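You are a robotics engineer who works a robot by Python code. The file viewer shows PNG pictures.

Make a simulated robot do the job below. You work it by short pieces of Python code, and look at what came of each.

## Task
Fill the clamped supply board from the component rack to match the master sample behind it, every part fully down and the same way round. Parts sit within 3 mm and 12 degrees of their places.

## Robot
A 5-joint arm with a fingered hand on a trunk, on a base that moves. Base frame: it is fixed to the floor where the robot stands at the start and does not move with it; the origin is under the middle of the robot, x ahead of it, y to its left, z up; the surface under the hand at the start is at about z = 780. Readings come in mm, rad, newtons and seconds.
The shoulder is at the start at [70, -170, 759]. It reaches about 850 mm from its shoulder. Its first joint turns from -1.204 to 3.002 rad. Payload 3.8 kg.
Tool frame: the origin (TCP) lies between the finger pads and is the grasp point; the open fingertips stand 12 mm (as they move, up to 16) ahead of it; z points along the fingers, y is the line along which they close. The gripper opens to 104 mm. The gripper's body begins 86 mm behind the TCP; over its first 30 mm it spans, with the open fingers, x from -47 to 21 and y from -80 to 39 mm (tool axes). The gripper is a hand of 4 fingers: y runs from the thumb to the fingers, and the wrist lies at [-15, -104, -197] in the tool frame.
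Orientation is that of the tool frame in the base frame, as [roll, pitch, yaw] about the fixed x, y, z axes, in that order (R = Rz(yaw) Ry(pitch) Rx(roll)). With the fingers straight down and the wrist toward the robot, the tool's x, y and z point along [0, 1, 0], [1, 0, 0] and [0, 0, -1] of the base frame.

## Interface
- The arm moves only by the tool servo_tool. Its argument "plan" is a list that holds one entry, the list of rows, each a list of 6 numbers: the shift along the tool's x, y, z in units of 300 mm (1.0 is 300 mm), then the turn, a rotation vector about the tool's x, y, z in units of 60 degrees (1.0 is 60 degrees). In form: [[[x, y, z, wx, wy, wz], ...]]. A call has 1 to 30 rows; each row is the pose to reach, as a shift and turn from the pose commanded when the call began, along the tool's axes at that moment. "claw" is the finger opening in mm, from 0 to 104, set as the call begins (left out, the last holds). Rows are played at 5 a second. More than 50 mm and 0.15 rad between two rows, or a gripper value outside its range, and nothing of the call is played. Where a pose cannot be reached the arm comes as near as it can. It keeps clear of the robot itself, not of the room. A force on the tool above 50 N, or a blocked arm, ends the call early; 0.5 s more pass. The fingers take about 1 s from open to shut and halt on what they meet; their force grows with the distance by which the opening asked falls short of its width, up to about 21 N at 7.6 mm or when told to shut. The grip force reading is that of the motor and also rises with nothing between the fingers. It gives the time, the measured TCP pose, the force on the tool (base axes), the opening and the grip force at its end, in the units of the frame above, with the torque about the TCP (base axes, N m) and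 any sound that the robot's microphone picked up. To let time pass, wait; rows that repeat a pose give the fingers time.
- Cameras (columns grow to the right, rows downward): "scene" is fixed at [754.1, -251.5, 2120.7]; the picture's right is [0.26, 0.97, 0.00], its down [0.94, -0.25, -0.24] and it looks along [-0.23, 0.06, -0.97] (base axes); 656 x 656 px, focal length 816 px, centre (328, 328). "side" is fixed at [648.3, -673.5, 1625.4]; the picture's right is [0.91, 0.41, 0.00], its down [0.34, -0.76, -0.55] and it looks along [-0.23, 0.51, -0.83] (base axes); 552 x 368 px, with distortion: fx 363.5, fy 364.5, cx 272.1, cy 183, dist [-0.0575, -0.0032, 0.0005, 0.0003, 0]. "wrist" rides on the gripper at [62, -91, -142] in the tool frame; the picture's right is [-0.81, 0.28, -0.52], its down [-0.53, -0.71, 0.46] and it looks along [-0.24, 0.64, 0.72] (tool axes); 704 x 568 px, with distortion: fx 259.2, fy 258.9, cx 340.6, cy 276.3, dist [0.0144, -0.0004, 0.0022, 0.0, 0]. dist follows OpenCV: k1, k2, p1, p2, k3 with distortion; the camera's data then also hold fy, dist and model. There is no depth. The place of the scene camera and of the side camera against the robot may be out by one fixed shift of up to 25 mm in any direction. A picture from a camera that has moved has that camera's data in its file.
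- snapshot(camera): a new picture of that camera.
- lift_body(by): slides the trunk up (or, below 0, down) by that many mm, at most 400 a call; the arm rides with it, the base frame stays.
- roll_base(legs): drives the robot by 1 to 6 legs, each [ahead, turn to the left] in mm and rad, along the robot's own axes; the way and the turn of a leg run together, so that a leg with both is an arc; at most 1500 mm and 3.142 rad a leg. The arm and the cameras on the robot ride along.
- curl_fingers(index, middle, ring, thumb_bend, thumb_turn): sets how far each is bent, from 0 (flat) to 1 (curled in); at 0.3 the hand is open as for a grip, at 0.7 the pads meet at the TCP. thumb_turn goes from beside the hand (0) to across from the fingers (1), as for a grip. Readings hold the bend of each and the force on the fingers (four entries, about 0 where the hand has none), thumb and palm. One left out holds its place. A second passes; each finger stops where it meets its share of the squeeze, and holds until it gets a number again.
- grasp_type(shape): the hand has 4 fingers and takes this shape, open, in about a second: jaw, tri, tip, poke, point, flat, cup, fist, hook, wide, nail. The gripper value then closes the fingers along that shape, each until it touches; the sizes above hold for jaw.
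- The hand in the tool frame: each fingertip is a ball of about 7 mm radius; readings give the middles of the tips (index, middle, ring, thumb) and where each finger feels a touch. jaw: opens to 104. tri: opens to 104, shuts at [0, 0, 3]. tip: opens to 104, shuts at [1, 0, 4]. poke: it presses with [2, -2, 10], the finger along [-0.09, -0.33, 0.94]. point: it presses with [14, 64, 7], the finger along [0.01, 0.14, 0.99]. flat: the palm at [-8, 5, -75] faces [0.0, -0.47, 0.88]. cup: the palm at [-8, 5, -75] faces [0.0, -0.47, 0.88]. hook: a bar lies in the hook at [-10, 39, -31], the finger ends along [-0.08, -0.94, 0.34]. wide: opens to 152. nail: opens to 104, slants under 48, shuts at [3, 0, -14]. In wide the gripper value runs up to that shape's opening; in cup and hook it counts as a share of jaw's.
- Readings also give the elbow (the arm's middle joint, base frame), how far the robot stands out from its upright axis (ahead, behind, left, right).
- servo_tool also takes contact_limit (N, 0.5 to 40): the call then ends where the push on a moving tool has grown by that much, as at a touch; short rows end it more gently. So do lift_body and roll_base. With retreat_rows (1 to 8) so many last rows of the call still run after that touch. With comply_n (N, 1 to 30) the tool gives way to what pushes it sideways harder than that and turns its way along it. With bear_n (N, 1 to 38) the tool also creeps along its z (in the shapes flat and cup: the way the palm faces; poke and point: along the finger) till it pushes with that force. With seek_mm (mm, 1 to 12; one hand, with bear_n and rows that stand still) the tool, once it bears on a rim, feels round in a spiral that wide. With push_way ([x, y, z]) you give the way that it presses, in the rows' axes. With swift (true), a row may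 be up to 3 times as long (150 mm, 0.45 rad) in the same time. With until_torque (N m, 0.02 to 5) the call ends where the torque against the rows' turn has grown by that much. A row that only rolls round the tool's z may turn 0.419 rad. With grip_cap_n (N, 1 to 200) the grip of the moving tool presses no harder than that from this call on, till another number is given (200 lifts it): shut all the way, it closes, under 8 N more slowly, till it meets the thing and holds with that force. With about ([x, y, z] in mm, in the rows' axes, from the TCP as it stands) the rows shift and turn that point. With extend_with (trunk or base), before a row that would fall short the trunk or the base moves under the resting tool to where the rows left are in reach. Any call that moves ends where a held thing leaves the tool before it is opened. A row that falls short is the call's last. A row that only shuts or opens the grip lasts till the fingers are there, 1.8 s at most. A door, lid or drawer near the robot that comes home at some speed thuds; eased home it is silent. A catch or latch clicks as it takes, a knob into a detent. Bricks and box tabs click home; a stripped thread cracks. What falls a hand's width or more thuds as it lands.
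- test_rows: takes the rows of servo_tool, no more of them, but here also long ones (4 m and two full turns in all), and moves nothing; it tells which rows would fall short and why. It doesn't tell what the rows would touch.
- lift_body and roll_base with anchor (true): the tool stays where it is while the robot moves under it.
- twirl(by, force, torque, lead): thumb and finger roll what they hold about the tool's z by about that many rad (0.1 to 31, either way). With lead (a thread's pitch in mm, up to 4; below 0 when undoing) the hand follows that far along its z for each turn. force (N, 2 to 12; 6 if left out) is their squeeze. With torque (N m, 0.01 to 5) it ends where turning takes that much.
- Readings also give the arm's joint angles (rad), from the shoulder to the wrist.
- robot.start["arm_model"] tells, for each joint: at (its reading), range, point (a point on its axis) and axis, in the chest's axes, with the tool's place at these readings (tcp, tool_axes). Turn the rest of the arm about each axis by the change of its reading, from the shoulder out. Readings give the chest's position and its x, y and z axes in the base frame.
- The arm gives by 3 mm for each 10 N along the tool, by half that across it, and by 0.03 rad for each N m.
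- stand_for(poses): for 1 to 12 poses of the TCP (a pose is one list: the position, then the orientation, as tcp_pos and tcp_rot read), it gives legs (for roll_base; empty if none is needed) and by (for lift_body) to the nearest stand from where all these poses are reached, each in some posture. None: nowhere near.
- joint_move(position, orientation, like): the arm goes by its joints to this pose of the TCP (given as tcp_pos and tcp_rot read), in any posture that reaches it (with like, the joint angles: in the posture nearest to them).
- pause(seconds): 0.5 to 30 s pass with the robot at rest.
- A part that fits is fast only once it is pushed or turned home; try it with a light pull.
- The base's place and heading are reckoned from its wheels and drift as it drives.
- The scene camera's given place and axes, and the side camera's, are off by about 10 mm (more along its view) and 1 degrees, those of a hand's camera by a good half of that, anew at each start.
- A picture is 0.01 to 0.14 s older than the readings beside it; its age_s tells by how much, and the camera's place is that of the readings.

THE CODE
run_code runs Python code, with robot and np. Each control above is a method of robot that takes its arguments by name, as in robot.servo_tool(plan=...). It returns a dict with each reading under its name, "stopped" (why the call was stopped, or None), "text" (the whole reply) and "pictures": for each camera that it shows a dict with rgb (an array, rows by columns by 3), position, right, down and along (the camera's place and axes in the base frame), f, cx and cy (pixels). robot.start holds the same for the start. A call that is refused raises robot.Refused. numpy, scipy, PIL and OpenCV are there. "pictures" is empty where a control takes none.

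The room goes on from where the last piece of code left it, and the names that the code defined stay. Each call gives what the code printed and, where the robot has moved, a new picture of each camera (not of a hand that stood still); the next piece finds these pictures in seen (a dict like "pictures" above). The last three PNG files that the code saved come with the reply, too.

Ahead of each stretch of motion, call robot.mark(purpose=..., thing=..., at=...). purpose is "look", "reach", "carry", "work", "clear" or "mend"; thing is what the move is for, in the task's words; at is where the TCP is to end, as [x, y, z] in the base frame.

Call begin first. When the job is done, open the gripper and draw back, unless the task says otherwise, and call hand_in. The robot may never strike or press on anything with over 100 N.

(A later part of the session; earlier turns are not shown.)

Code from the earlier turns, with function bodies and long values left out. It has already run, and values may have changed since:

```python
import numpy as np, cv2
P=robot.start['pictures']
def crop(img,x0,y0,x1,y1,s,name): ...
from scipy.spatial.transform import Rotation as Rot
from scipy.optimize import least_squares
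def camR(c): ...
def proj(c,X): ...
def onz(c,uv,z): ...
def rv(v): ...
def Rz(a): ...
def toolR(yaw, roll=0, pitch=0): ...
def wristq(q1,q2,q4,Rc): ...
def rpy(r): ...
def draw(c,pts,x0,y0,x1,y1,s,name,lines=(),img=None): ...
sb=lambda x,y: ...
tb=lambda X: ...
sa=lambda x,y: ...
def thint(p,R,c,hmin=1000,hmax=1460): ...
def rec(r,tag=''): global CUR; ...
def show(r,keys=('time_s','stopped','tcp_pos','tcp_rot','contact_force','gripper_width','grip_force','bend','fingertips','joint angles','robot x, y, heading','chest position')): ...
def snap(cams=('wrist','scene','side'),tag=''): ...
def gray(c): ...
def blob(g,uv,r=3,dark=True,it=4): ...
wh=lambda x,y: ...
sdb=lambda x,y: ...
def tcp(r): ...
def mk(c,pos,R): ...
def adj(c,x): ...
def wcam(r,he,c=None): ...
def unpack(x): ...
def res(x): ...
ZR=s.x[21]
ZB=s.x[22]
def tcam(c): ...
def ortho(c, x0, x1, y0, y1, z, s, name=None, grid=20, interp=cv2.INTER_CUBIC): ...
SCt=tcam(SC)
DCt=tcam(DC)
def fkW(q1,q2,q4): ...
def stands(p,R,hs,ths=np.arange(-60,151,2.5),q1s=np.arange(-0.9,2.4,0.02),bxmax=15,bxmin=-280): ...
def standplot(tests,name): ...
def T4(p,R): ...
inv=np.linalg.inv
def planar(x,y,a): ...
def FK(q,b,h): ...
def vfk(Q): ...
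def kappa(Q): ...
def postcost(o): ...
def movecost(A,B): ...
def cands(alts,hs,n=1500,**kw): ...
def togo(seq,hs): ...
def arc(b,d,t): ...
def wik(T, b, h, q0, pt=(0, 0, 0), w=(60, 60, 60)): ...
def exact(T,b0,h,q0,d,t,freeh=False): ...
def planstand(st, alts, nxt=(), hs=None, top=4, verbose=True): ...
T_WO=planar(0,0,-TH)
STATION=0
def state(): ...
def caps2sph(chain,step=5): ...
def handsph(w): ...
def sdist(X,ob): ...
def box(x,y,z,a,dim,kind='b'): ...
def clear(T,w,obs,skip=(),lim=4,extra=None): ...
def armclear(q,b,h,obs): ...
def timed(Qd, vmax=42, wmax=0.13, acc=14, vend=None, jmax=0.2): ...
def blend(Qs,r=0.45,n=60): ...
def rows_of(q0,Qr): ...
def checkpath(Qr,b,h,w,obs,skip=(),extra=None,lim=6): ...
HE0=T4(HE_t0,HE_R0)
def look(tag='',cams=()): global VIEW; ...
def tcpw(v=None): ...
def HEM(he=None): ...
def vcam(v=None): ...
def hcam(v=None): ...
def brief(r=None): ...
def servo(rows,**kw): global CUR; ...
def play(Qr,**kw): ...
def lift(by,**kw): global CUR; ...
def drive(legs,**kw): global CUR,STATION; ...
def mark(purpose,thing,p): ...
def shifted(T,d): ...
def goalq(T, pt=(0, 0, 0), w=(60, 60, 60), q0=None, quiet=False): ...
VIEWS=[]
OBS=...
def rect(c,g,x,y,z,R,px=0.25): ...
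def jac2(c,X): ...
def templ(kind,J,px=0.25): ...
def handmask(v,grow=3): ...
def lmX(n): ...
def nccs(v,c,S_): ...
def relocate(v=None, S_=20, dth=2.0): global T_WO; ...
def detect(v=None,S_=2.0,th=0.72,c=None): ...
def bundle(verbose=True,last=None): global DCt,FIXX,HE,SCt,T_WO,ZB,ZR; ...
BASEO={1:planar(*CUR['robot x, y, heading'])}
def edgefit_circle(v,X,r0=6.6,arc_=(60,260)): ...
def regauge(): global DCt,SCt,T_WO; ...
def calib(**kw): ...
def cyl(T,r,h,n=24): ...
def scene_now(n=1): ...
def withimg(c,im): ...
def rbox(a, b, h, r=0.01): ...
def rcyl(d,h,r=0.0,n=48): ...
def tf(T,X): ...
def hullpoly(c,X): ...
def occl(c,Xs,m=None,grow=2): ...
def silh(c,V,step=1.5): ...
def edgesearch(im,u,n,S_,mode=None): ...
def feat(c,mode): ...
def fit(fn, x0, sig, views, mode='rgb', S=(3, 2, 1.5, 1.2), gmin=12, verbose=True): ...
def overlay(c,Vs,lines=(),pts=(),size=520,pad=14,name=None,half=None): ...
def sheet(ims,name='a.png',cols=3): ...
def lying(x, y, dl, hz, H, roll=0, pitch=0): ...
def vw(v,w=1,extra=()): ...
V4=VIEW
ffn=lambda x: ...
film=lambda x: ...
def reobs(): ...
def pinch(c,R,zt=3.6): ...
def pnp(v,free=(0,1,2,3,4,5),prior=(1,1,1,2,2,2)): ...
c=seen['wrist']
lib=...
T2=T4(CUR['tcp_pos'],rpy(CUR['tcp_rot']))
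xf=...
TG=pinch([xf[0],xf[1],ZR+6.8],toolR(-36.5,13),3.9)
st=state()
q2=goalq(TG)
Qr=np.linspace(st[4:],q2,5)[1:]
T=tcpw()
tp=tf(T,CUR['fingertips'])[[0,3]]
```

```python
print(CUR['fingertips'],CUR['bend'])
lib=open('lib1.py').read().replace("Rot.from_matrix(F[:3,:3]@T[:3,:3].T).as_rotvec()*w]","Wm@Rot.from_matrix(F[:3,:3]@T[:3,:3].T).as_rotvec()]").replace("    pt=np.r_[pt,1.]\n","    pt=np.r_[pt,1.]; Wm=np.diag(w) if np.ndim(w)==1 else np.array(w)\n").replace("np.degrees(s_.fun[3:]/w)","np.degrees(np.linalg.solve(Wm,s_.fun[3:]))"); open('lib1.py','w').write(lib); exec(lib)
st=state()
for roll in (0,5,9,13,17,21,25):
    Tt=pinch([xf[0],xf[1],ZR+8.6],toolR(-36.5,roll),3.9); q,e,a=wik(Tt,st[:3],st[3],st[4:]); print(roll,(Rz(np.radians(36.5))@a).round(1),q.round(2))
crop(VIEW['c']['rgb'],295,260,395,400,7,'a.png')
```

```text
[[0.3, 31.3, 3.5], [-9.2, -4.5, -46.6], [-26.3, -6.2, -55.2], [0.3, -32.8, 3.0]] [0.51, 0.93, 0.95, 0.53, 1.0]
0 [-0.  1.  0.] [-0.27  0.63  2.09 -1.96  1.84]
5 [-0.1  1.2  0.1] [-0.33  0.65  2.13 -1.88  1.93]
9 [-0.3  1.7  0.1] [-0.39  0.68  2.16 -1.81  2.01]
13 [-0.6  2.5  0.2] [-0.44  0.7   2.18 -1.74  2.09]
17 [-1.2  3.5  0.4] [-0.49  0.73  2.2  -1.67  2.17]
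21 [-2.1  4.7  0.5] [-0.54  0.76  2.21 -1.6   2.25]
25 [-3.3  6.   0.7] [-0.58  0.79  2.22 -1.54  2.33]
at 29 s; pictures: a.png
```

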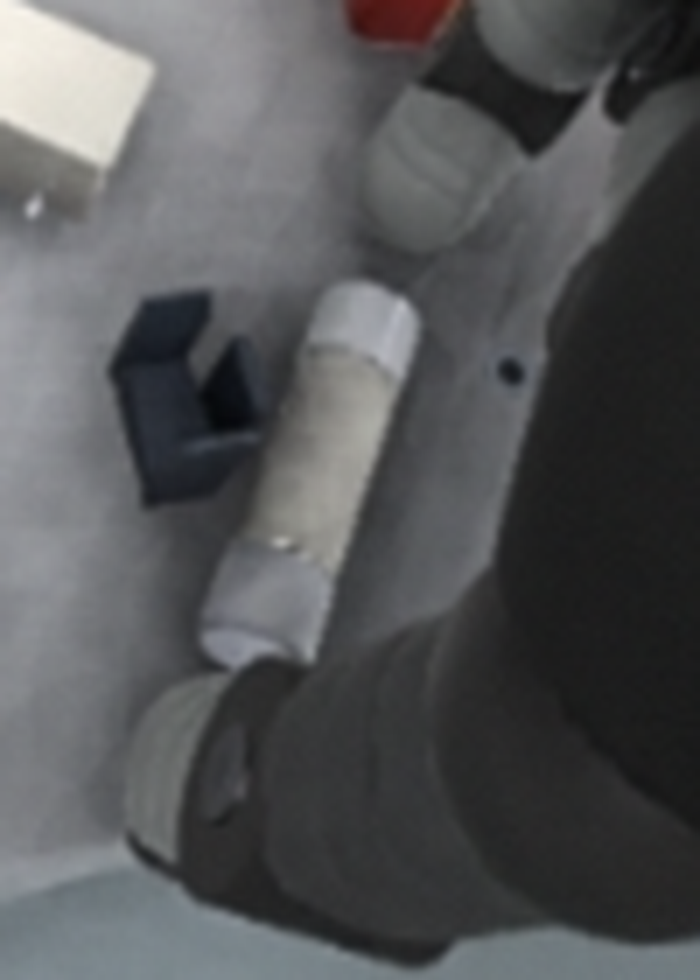

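```python
sph=np.array([(np.cos(a)*np.cos(b),np.sin(a)*np.cos(b),np.sin(b)) for a in np.linspace(0,6.28,30) for b in np.linspace(-1.57,1.57,15)])
ims=[overlay(hcam(v),[v['tips'][3]+7*sph],half=45) for v in (VIEWS[0],VIEWS[4],VIEW)]
SN=withimg(SCt,scene_now(2)); DN=withimg(DCt,robot.snapshot(camera='side')['pictures']['side']['rgb'])
def handov(c,v,half,size=520):
    T=tcpw(v); hs=handsph(v['tips'][0,1]-v['tips'][3,1]-14); return overlay(c,[tf(T,t+7*sph) for t in v['tips']],lines=[tf(T,hs[k][:,:3]) for k in('index','thumb','middle','ring','cam')],half=half,size=size)
ims+=[handov(DN,VIEW,36),handov(withimg(DCt,VIEWS[3]['side']['rgb']),VIEWS[3],36),handov(withimg(SCt,VIEWS[3]['scene']['rgb']),VIEWS[3],70)]
sheet(ims)
```

```text
at 29 s; pictures: a.png
```

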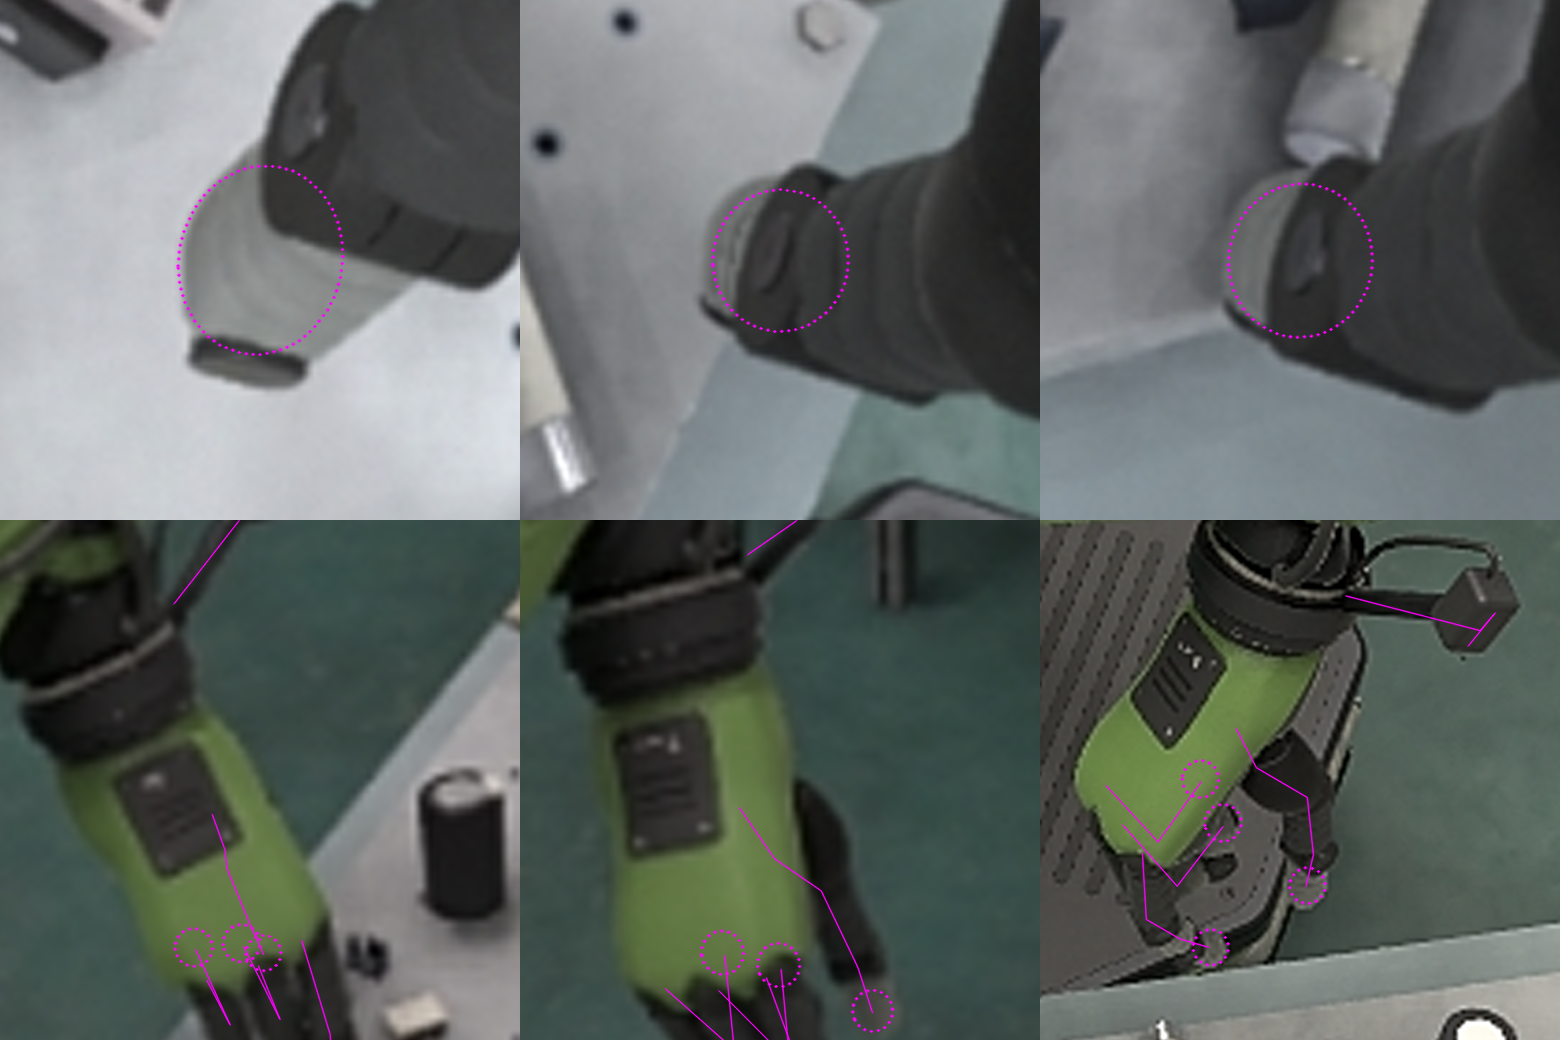

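```python
st=state(); TG=pinch([xf[0],xf[1],ZR+8.6],toolR(-36.5,5),3.3)
qa=goalq(shifted(pinch([xf[0],xf[1],ZR+8.6],toolR(-36.5,8),3.3),[0,0,2.5]),pt=(0,0,3.3)); qb=goalq(TG,pt=(0,0,3.3))
Qr=timed(blend([st[4:],qa,qb]),vmax=14,wmax=0.05,acc=7,vend=3); print(len(Qr)); play(np.r_[Qr,Qr[-1:],Qr[-1:]]); print(CUR['text'][90:620])
look('fuse down3'); detect(); calib(verbose=False); T=tcpw(); tp=tf(T,CUR['fingertips'])[[0,3]]; print(tp,tp.mean(0),ZR)
```

```text
goal err [ 0. -0.  0.] deg [0.7 1.2 0.1] q [-0.37  0.67  2.16 -1.84  1.99]
goal err [ 0. -0.  0.] deg [0.6 1.1 0.1] q [-0.34  0.65  2.14 -1.88  1.93]
6
t=30.7 stop=None tcp [365.9  -8.6 837.8] F [1.1, 1.0, 1.7] w 49.6 g 0.0 h 1289.3 q [-0.33  0.65  2.13 -1.88  1.93] 
 [1.1, 1.0, 1.7]
mean force: [0.6, 0.14, 2.99]
ft_torque: [-0.04, -0.05, 0.02]
gripper_width: 49.6
grip_force: 0.0
shape: tip
bend: [0.51, 0.93, 0.95, 0.53, 1.0]
finger forces: [2.4, 0.1, 0.0, 0.0, 0.0, 0.0]
fingertips: [[0.3, 31.3, 3.5], [-9.2, -4.5, -46.6], [-26.3, -6.2, -55.2], [0.3, -32.8, 3.0]]
touch: [[2.9, 34.8, 12.3], -, -, -]
joint angles: [-0.333, 0.654, 0.0, 2.135, 0.0, -1.88, 1.934]
elbow: [171.3, -286.5, 1021.7]
joints allow a turn about the tool's z of: [0.0, -0.873]
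trunk travel left (down, up): [-741.0, 199.0
[[391.233 -26.595 834.622]
 [339.691  11.472 836.451]] [365.462  -7.561 835.537] 826.0586630262208
at 31 s; pictures: scene, wrist, side
```

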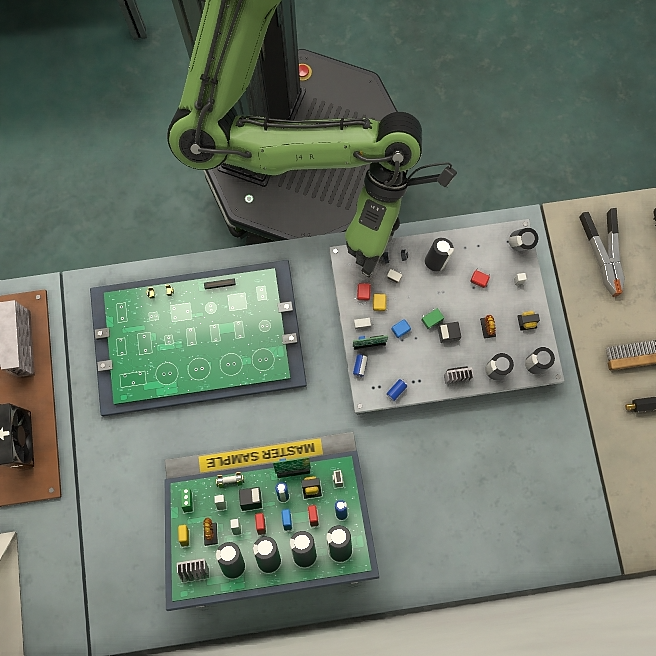

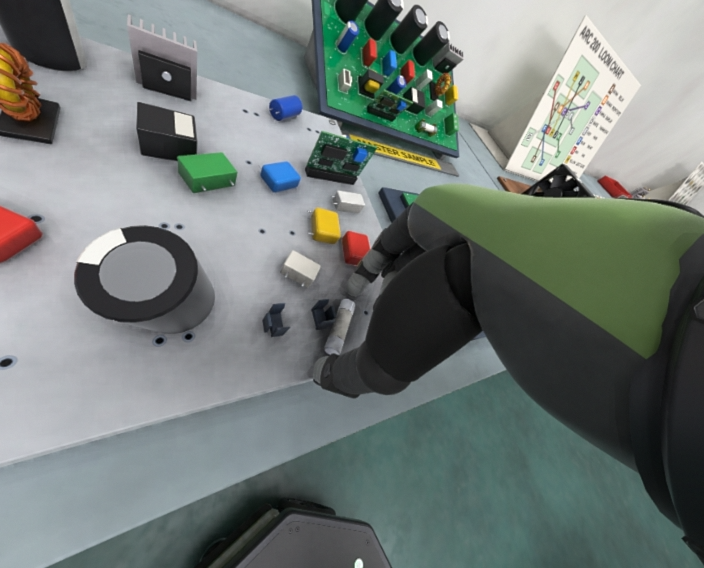

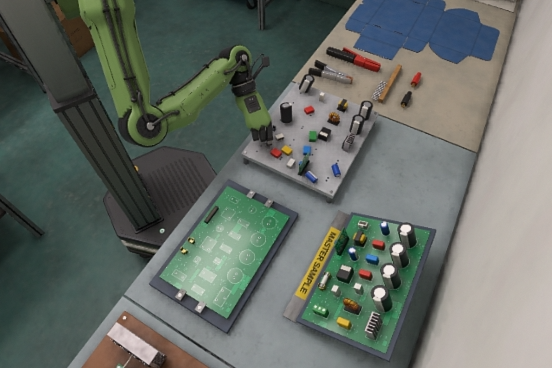

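```python
def fing(r=None):
    r=r or CUR; print('  ff',r['finger forces'],'tips',r['fingertips'][0],r['fingertips'][3],'touch',r.get('touch'),'meanF',r.get('mean force'))
servo(np.zeros((3,6)),claw=0,grip_cap_n=7,bear_n=1.5); fing(); look('fuse held')
overlay(vcam(),ffn(xf),name='a.png',half=50,size=600);
```

```text
t=32.4 stop=None tcp [365.4  -8.2 837.8] F [0.6, 0.4, 1.9] w 35.1 g 7.3 h 1289.3 q [-0.33  0.65  2.14 -1.88  1.93] 
  ff [8.2, 0.1, 0.0, 0.0, 6.4, 0.0] tips [0.3, 26.1, 4.1] [-0.2, -22.9, 2.8] touch [[0.9, 21.1, 6.0], None, None, [0.5, -16.6, 2.8]] meanF [0.26, -0.04, 1.47]
at 32 s; pictures: scene, wrist, side, a.png
```

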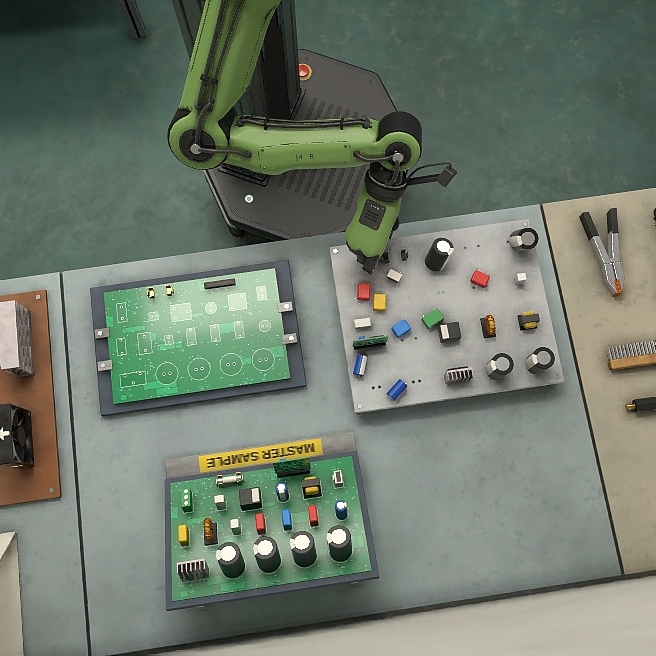

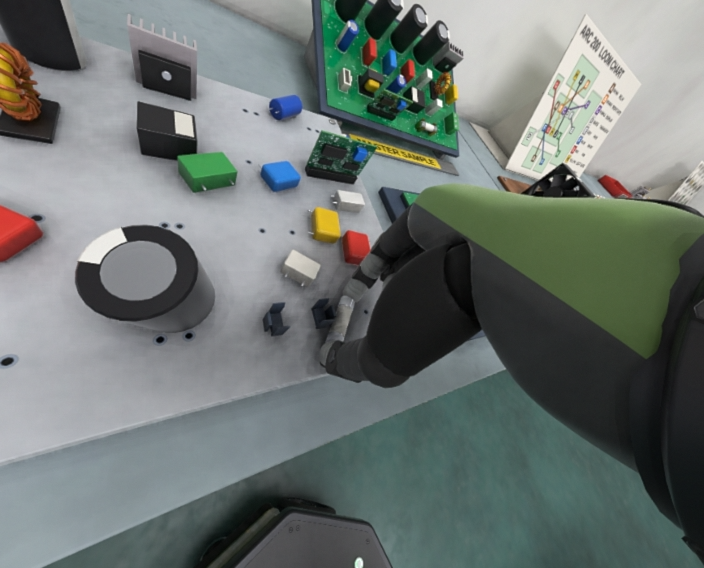

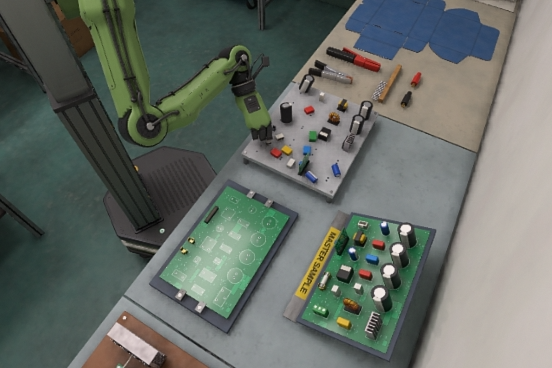

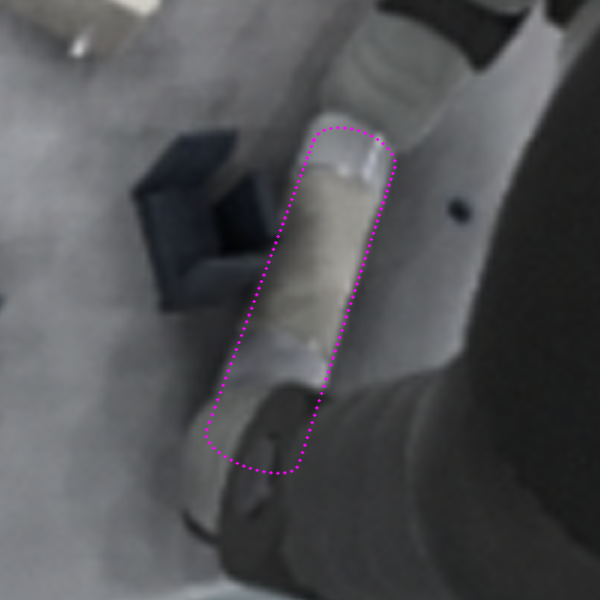

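```python
st=state()
alts=[([368,-378,ZB+22],toolR(-90,r)) for r in (-15,0,15,25)]
pl=planstand(st,alts,[[([448,-20,ZR+12],toolR(-10,35))],[([452,-450,ZB+12],toolR(0,-55))]],top=6)
```

```text
c=6.66 alt2 leg -110,-22.2 base -202,-165,39 h 1369 q [-0.17  0.64  1.5  -1.58  2.37] k 2.0 kz 1.3 e 0.00
c=6.81 alt2 leg -102,-26.2 base -200,-156,35 h 1329 q [-0.14  0.66  1.63 -1.7   2.3 ] k 2.1 kz 1.2 e 0.00
c=6.96 alt1 leg -44,-32.0 base -163,-112,29 h 1369 q [-0.02  0.58  1.42 -1.71  2.  ] k 2.0 kz 1.1 e 0.00
c=7.10 alt2 leg 0,-30.7 base -132,-81,31 h 1369 q [-0.34  0.68  1.65 -1.51  2.36] k 2.0 kz 1.4 e 0.00
c=7.12 alt3 leg -84,-26.3 base -188,-143,35 h 1289 q [-0.32  0.77  1.85 -1.69  2.52] k 2.3 kz 1.5 e 0.00
c=7.17 alt2 leg -88,-20.1 base -187,-149,41 h 1409 q [-0.24  0.63  1.39 -1.45  2.44] k 1.9 kz 1.4 e 0.00
at 32 s; pictures: none, as the robot has not moved
```

```python
def checkleg(leg,w,obs,skip=(),extra=None,h=None,q=None,lim=15):
    st=state(); worst={}; h=st[3] if h is None else h; q=st[4:] if q is None else q; mx=-999; am=[]
    for u in np.linspace(0,1,25):
        b=arc(st[:3],leg[0]*u,leg[1]*u); mx=max(mx,b[0]); am.append(armclear(q,b,h,obs))
        for d,hn,n in clear(FK(q,b,h),w,obs,skip,lim,extra): worst[(hn,n)]=min(worst.get((hn,n),99),float(d))
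    return worst,min(am),round(mx)
LEGS=[]
def go(leg):
    b0=state()[:3]; drive([leg]); BASEO[STATION]=planar(*CUR['robot x, y, heading']); LEGS.append((STATION,leg,b0,state()[:3]))
def see(tag='',reloc=False,cal=True,verbose=False):
    look(tag)
    if reloc: relocate(); detect(VIEW,3.5)
    else: detect(VIEW,2.5)
    if cal and len(VIEW['obs']):
        calib(verbose=False); detect(VIEW); calib(verbose=verbose)
    print('view',VIEW['i'],len(VIEW['obs']),'holes; tcp',tcpw()[:3,3].round(2))
pn=pl[0]; mark('carry','fuse',pn['T'][:3,3]); OBS.pop('fuse')
lift(pn['st'][3]-state()[3]); fing(); print(checkleg(pn['leg'],38,OBS))
assert CUR['gripper_width']>28
go(pn['leg']); fing(); see('after drive',reloc=True); print(state()[:2],np.degrees(state()[2]))
```

```text
t=33.9 stop=None tcp [364.9  -9.3 917.2] F [0.0, 0.9, 0.1] w 35.0 g 6.9 h 1366.4 q [-0.33  0.65  2.14 -1.89  1.93] 
  ff [6.4, 0.1, 0.0, 0.0, 6.3, 0.1] tips [0.3, 26.1, 4.1] [-0.2, -22.9, 2.8] touch [[0.2, 21.2, 3.7], None, None, [-0.1, -17.6, 2.9]] meanF None
({}, (196, 'capD'), -131)
t=35.6 stop=None tcp [ 288.1 -280.1  917.5] F [0.7, -0.2, -0.3] w 35.0 g 7.4 h 1366.2 q [-0.33  0.65  2.14 -1.89  1.93] 
base [-199.6 -162.9] 39.64
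  ff [6.4, 0.0, 0.0, 0.1, 6.4, 0.1] tips [0.3, 26.1, 4.1] [-0.2, -22.9, 2.8] touch [[0.3, 20.7, 3.8], None, None, [-0.3, -16.4, 3.3]] meanF None
relocate score 16.0/38 shift [1. 6.] deg 0.75
view 11 26 holes; tcp [ 287.45 -284.03  918.05]
[-199.076 -160.86 ] 38.925476839985556
at 36 s; pictures: scene, wrist, side
```

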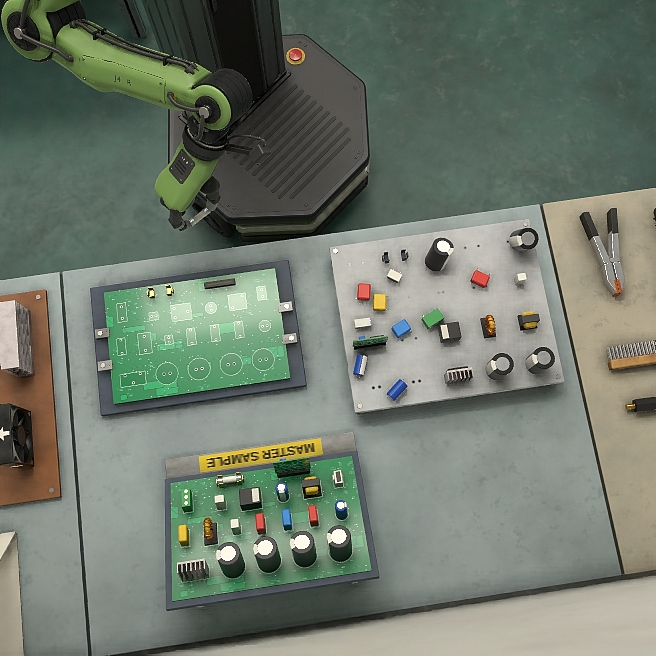

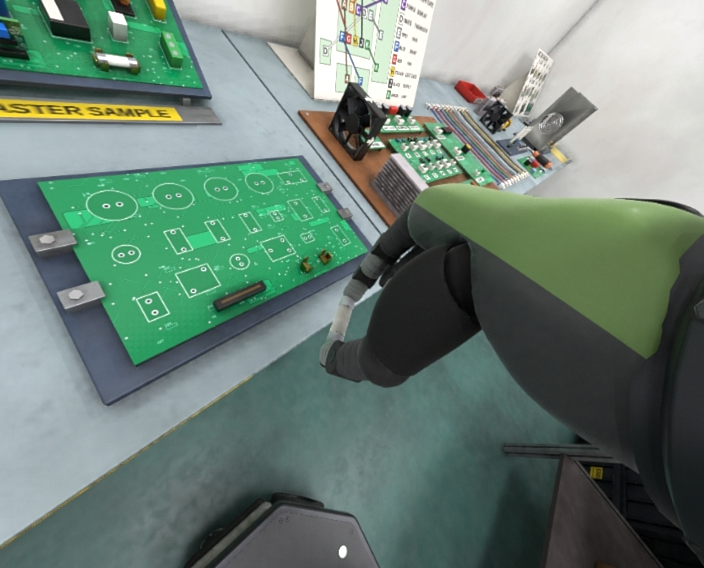

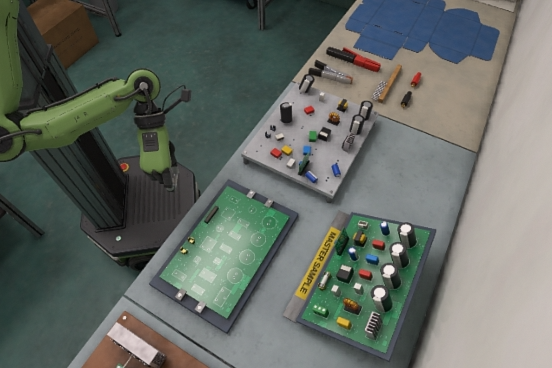

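```python
VH=VIEWS[10]; detect(VH); calib(verbose=True)
thumbX=lambda v:[tf(tcpw(v),s_[:3]+s_[3]*1.1*sph) for s_ in handsph(v['tips'][0,1]-v['tips'][3,1]-14)['thumb'][:6:2]]
xg=fit(ffn,[xf[0]+1.2,xf[1]-.5,xf[2],10,38],[3,3,5,0,0],[(vcam(VH),occl(vcam(VH),thumbX(VH)+[rbox(16,10,16)+[373,3,ZR]]),1)],S=(2,1.5,1.2))
Th=inv(tcpw(VH))@lying(xg[0],xg[1],xg[2],5,38); print('fuse middle in tool',tf(Th,[0,0,19]),'axis',Th[:3,2])
def inhand(T0,x): return T4(T0[:3,3]+x[:3],T0[:3,:3]@rv(np.radians(x[3:6])))
Tc=Th@T4([0,0,19],np.eye(3)); fv=rcyl(10,38)-[0,0,19]
mh=occl(hcam(),[s_[:3]+s_[3]*1.1*sph for s_ in handsph(36)['thumb'][:6:2]])
xh=fit(lambda x:[tf(inhand(Tc,x),fv)],np.zeros(6),[1,1,.3,2,2,0],[(hcam(),mh,1)],S=(2,1.5,1.2)); Tc=inhand(Tc,xh); print(Tc[:3,3],Tc[:3,2])
c=vcam(); sheet([overlay(hcam(),[tf(Tc,fv)],half=36),overlay(c,[],lines=[np.array([[368,-358.5,ZB],[368,-396.5,ZB]])],half=24),overlay(c,[],lines=[onz(c,[(115,62),(116,62)],800)],half=30)])
```

```text
HE [-4.29  4.64 10.26  5.3  -2.84 -2.66] +- [0.45 0.57 0.67 0.85 0.87 2.93] ZR 826.01+-0.73 ZB 800.24+-0.80
views [(3, 27, 0.11), (4, 19, 0.09), (6, 12, 0.03), (7, 11, 0.03), (8, 11, 0.03), (9, 9, 0.04), (10, 9, 0.05), (11, 26, 0.08)] fixed [0.12, 0.29] pose slack [0.6  0.46 0.76 1.54 1.15 0.97]
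fit [366.68  -9.09 -34.82  10.    38.  ] +- [0.15 0.11 0.31 0.   0.  ] n 56 med 0.17
fuse middle in tool [[-0.374  1.884  7.57 ]] axis [-0.032 -0.999  0.019]
fit [ 0.14 -0.26 -0.24  0.36  0.8   0.  ] +- [0.23 0.5  0.51 1.83 0.71 0.  ] n 74 med 0.23
[-0.234  1.626  7.326] [-0.018 -1.     0.014]
at 36 s; pictures: a.png
```

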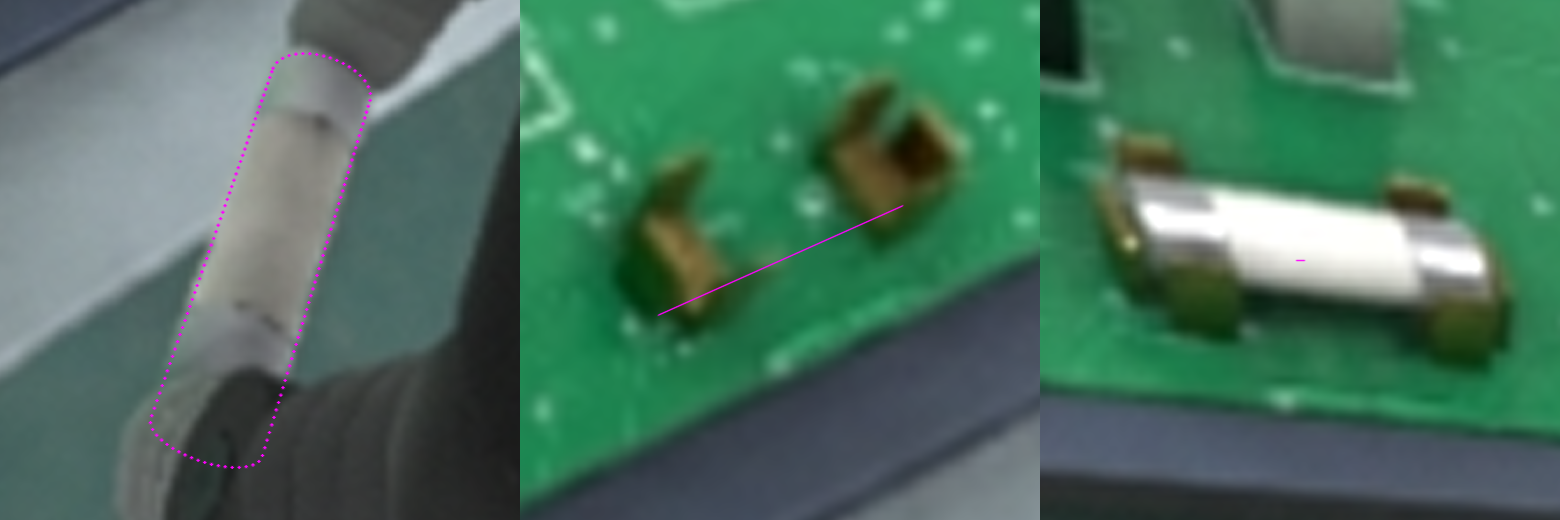

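```python
def fusepose(x,y,z,roll):
    R=toolR(-90,roll); ax=-Tc[:3,2]   # fuse axis in tool, about +y
    R=R@rv(np.cross(ax,[0,1,0])); return T4(np.array([x,y,z])-R@Tc[:3,3],R)
st=state(); TP=fusepose(370,-377.7,ZB+14,15); qg=goalq(TP,pt=Tc[:3,3]); qh=goalq(shifted(TP,[-4,0,32]),pt=Tc[:3,3])
Qr=timed(blend([st[4:],qh])); print(len(Qr),checkpath(Qr,st[:3],st[3],38,OBS,lim=15))
play(Qr); fing(); see('fuse over clips',verbose=True)
c=vcam(); L=[np.array([[370,-358.7,ZB+z],[370,-396.7,ZB+z]]) for z in (0,)]
SN=withimg(SCt,P['scene']['rgb'])
sheet([overlay(c,[],lines=L,half=36,size=780),ortho(SN,345,397,-404,-352,ZB+3,15,None,grid=5)],cols=2)
```

```text
goal err [ 0.  0. -0.] deg [-1.  -0.5  0. ] q [-0.18  0.64  1.51 -1.59  2.39]
goal err [ 0.  0. -0.] deg [-3.2 -1.5  0.1] q [-0.21  0.68  1.64 -1.7   2.41]
8 ({}, (179, 'socket'))
t=38.3 stop=None tcp [ 363.1 -373.7  852.3] F [0.5, 0.3, -0.3] w 35.0 g 6.9 h 1366.1 q [-0.21  0.68  1.64 -1.7   2.41] 
  ff [6.4, 0.1, 0.0, 0.1, 6.4, 0.1] tips [0.3, 26.1, 4.1] [-0.2, -22.9, 2.8] touch [[0.3, 20.8, 3.8], None, None, [0.4, -16.7, 3.6]] meanF None
HE [-4.43  4.64 10.18  5.77 -2.62 -4.21] +- [0.42 0.56 0.67 0.79 0.84 2.66] ZR 826.09+-0.72 ZB 800.26+-0.77
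views [(4, 19, 0.09), (6, 12, 0.03), (7, 11, 0.03), (8, 11, 0.03), (9, 9, 0.04), (10, 9, 0.05), (11, 26, 0.08), (12, 15, 0.04)] fixed [0.12, 0.29] pose slack [0.66 1.05 0.75 1.3  1.27 0.97]
view 12 15 holes; tcp [ 364.05 -376.18  853.1 ]
at 38 s; pictures: scene, wrist, side, a.png
```

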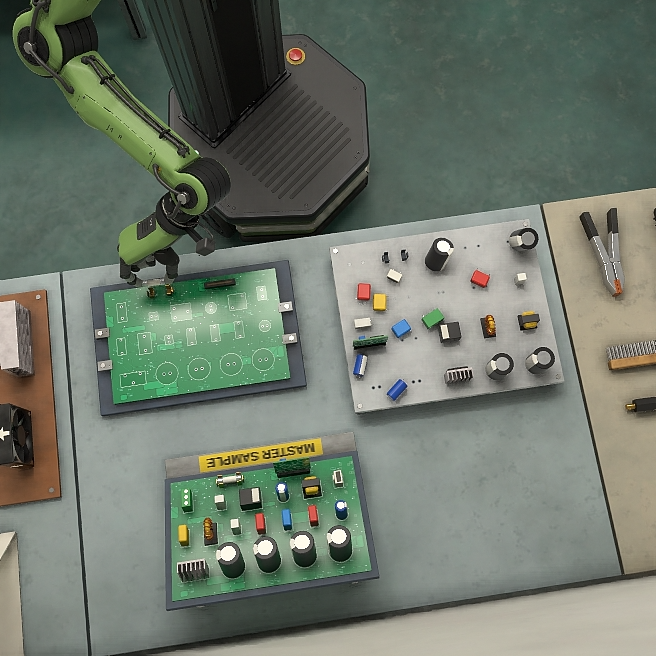

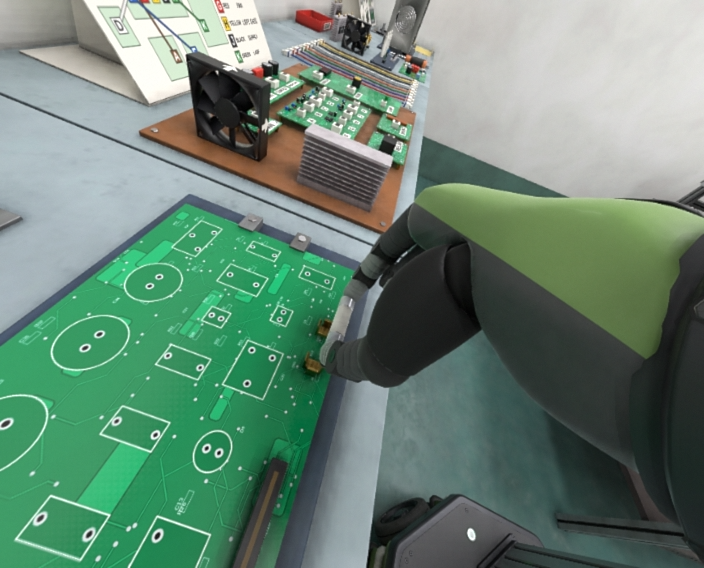

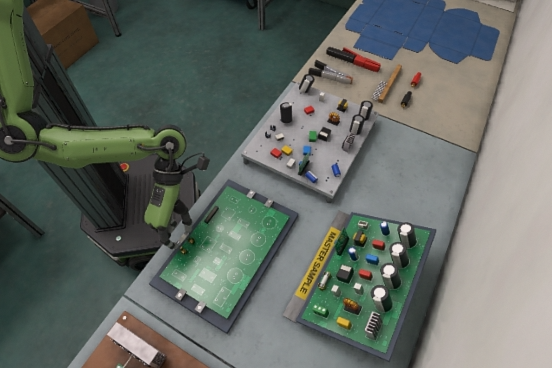

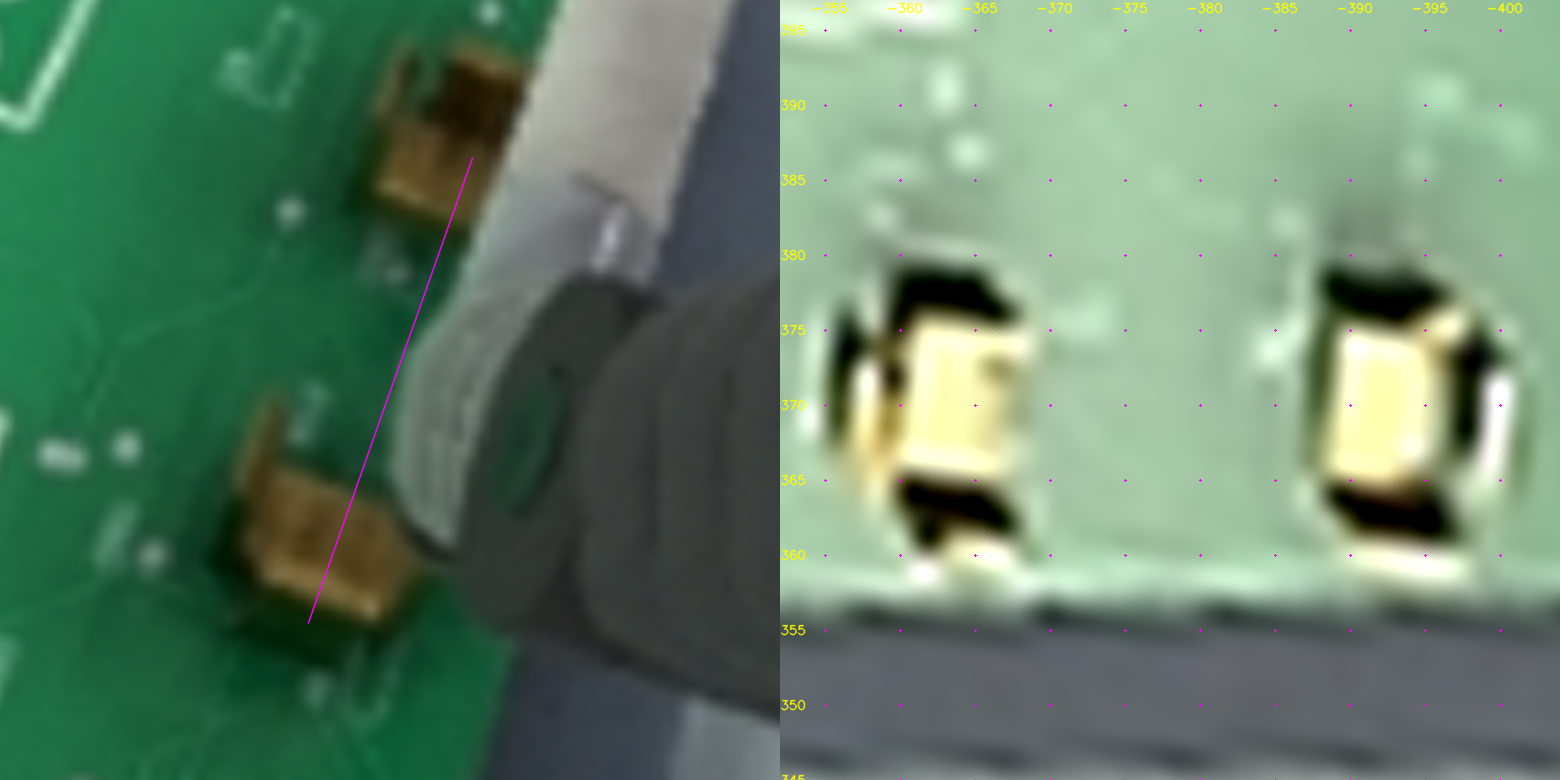

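```python
def cliplines(x,y,zb=3,zt=10,zw=15):
    L=[]
    for s_ in(-1,1):
        yc=y+14.2*s_; L.append(np.array([[x-5.5,yc-4,zb],[x+5.5,yc-4,zb],[x+5.5,yc+4,zb],[x-5.5,yc+4,zb],[x-5.5,yc-4,zb]]))
        L.append(np.array([[x-4,y+21.5*s_,zt],[x+4,y+21.5*s_,zt]]))
        for t in(-1,1): L.append(np.array([[x+8*t,yc-4,zw],[x+8*t,yc+4,zw]]))
    return L
ims=[overlay(vcam(v),[],lines=[l+[0,0,ZB] for l in cliplines(370.2,-378.2)],half=hf) for v,hf in((VIEWS[12],36),(VIEWS[11],22))]+[overlay(SN,[],lines=[l+[0,0,ZB] for l in cliplines(370.2,-378.2)],half=18)]
ims+=[overlay(vcam(v),[],lines=[l+[0,0,ZR] for l in cliplines(373.4,17.8)],half=42) for v in (VIEWS[4],VIEWS[7],VIEWS[9])]
sheet(ims)
```

```text
at 38 s; pictures: a.png
```

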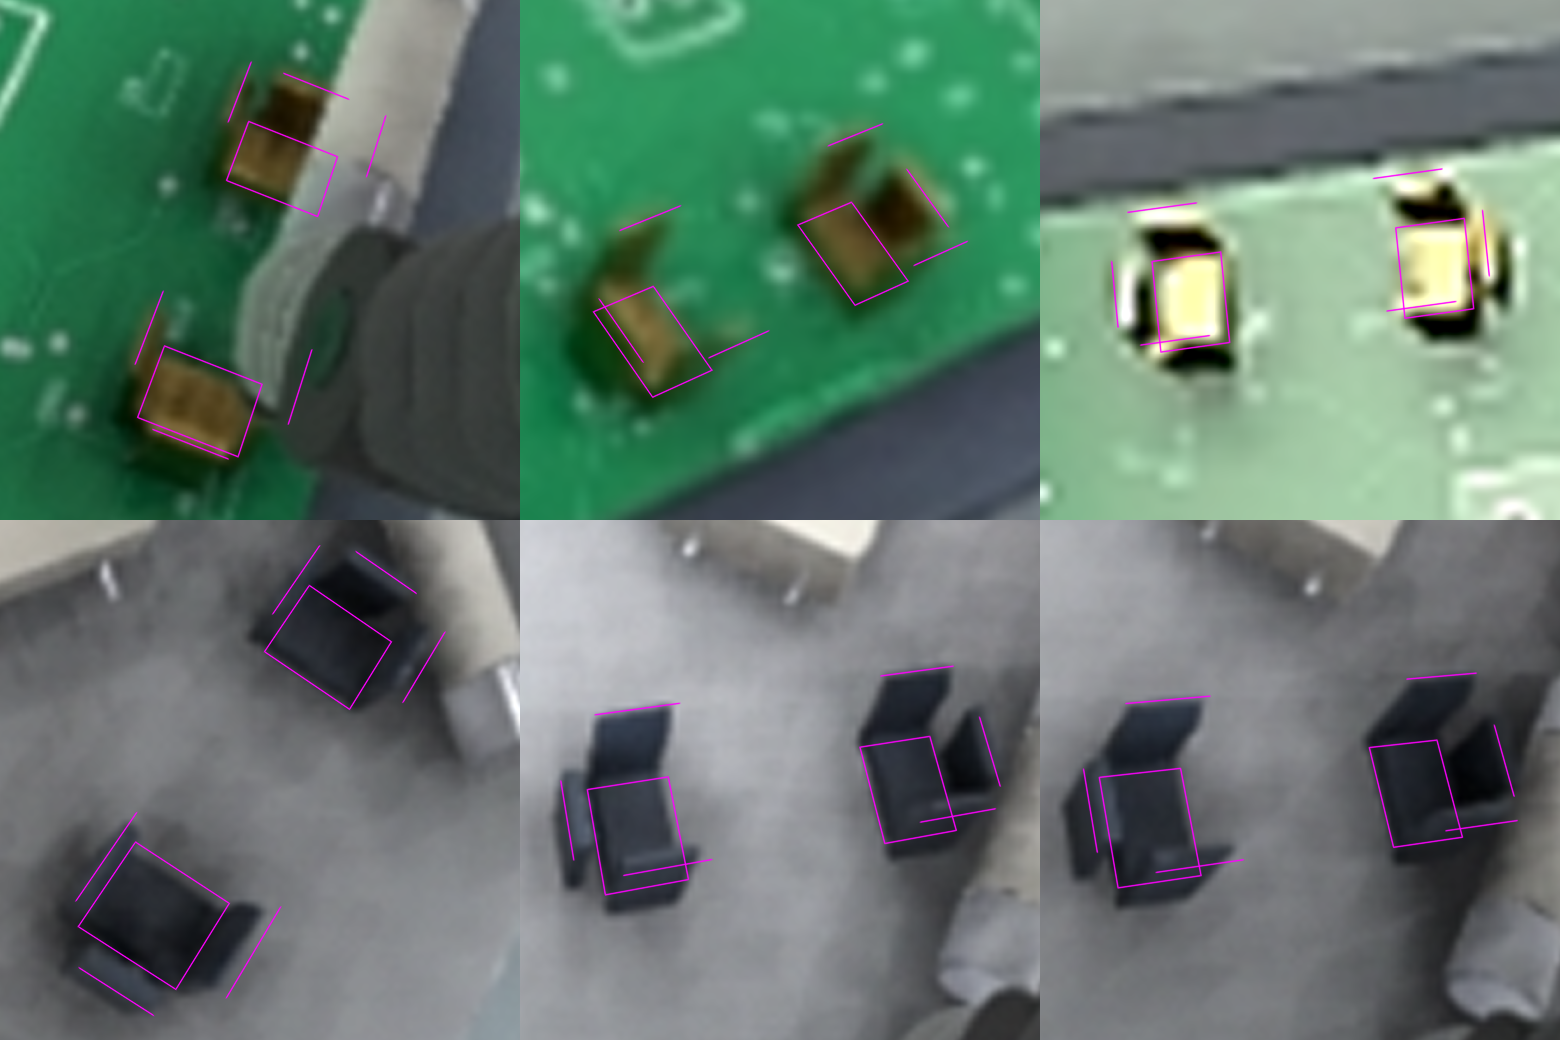

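```python
def descend(Ts,pt=(0,0,0),w=(60,60,60),vmax=5,vend=0.7,hold=0,**kw):
    st=state(); qs=[st[4:]]
    for k,T in enumerate(Ts): qs.append(goalq(T,pt=pt,w=w,q0=qs[-1],quiet=k<len(Ts)-1))
    Qr=timed(blend(qs),vmax=vmax,wmax=0.03*vmax/5,acc=max(4,vmax/3),vend=vend)
    if hold: Qr=np.r_[Qr,np.repeat(Qr[-1:],hold,0)]
    play(Qr,**kw); fing()
TP=fusepose(370.4,-378.2,ZB+8,15)
descend([shifted(TP,[0,0,18]),TP],pt=Tc[:3,3],contact_limit=4); see('fuse in'); print((tcpw()@Tc)[:3,3]-[0,0,ZB])
overlay(vcam(),[tf(tcpw()@Tc,fv)],half=40,size=600,name='a.png');
```

```text
goal err [ 0.  0. -0.] deg [-0.5 -0.2  0. ] q [-0.17  0.64  1.49 -1.57  2.38]
t=40.8 stop=stopped in row 10: the force on the tool changed by as much as was asked; the commanded pose now lies on the row's line, as far along as the tool got tcp [ 367.7 -374.8  824.2] F [0.0, 0.0, 2.2] w 34.7 g 7.9 h 1366.8 q [-0.18  0.64  1.51 -1.6   2.38] 
  ff [6.5, 0.0, 0.0, 0.0, 6.7, 0.0] tips [0.1, 25.4, 4.2] [0.8, -22.7, 2.7] touch [[-0.4, 20.5, 3.6], None, None, [0.0, -18.2, 3.4]] meanF None
view 13 15 holes; tcp [ 368.38 -376.99  823.01]
[ 370.072 -378.634   15.288]
at 41 s; pictures: scene, wrist, side, a.png
```

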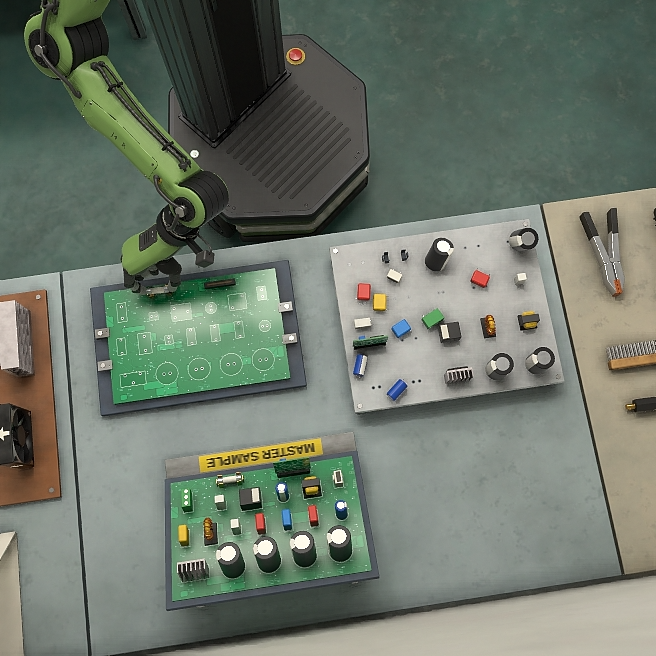

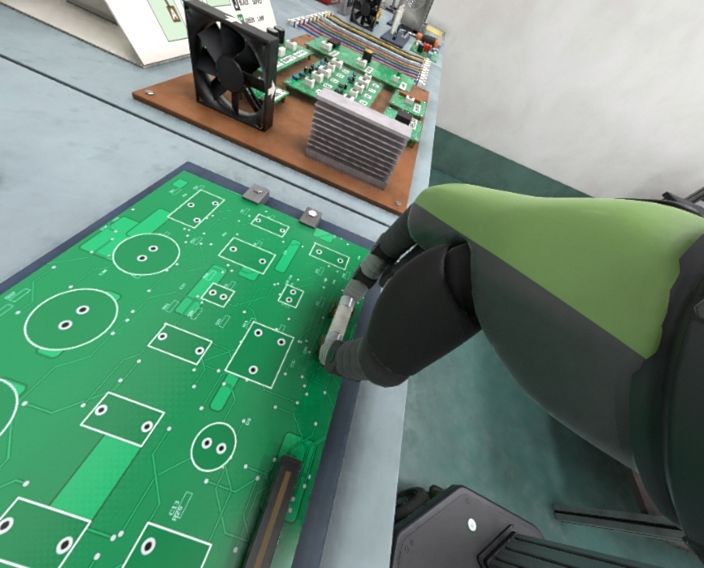

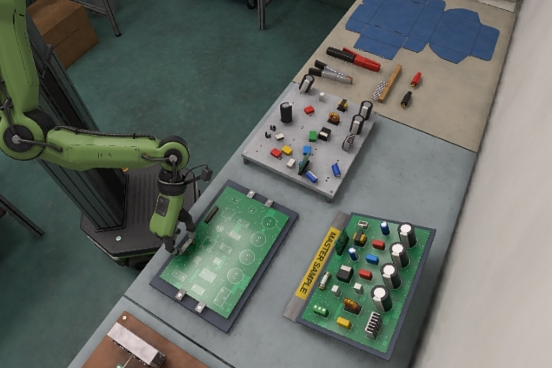

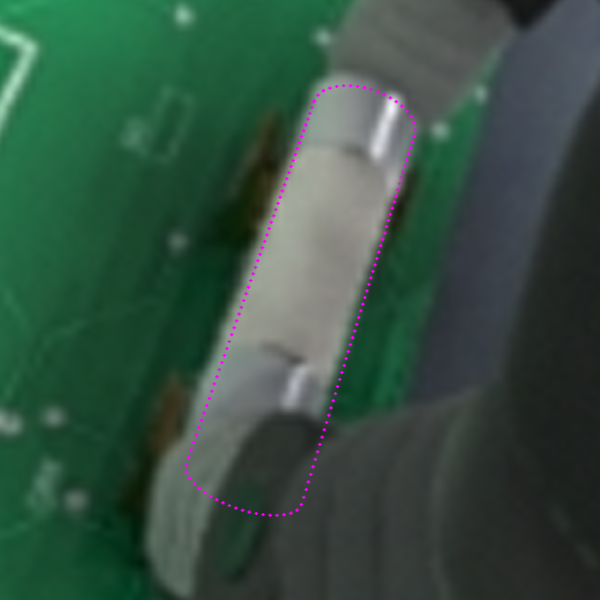

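```python
mark('work','fuse',TP[:3,3])
TP=fusepose(370.4,-377.6,ZB+10,15)
descend([shifted(TP,[0,0,5.6]),TP],pt=Tc[:3,3],vmax=1.2,vend=0.5,hold=2,contact_limit=7); see('fuse in2'); print((tcpw()@Tc)[:3,3]-[0,0,ZB])
overlay(vcam(),[tf(tcpw()@Tc,fv)],half=40,size=600,name='a.png');
```

```text
goal err [ 0.  0. -0.] deg [-0.5 -0.2  0. ] q [-0.17  0.64  1.49 -1.58  2.38]
t=42.6 stop=stopped in row 7: the force on the tool changed by as much as was asked; the commanded pose now lies on the row's line, as far along as the tool got tcp [ 367.8 -376.2  822.2] F [-0.9, -0.5, 3.0] w 33.2 g 6.7 h 1366.8 q [-0.17  0.64  1.51 -1.59  2.38] 
  ff [7.2, 0.0, 0.0, 0.1, 7.1, 0.1] tips [0.4, 25.4, 4.1] [-1.4, -22.2, 3.3] touch [[0.3, 20.9, 4.7], None, None, [-1.1, -16.7, 3.4]] meanF None
view 14 15 holes; tcp [ 369.33 -375.7   822.03]
[ 371.039 -377.312   14.278]
at 43 s; pictures: scene, wrist, side, a.png
```

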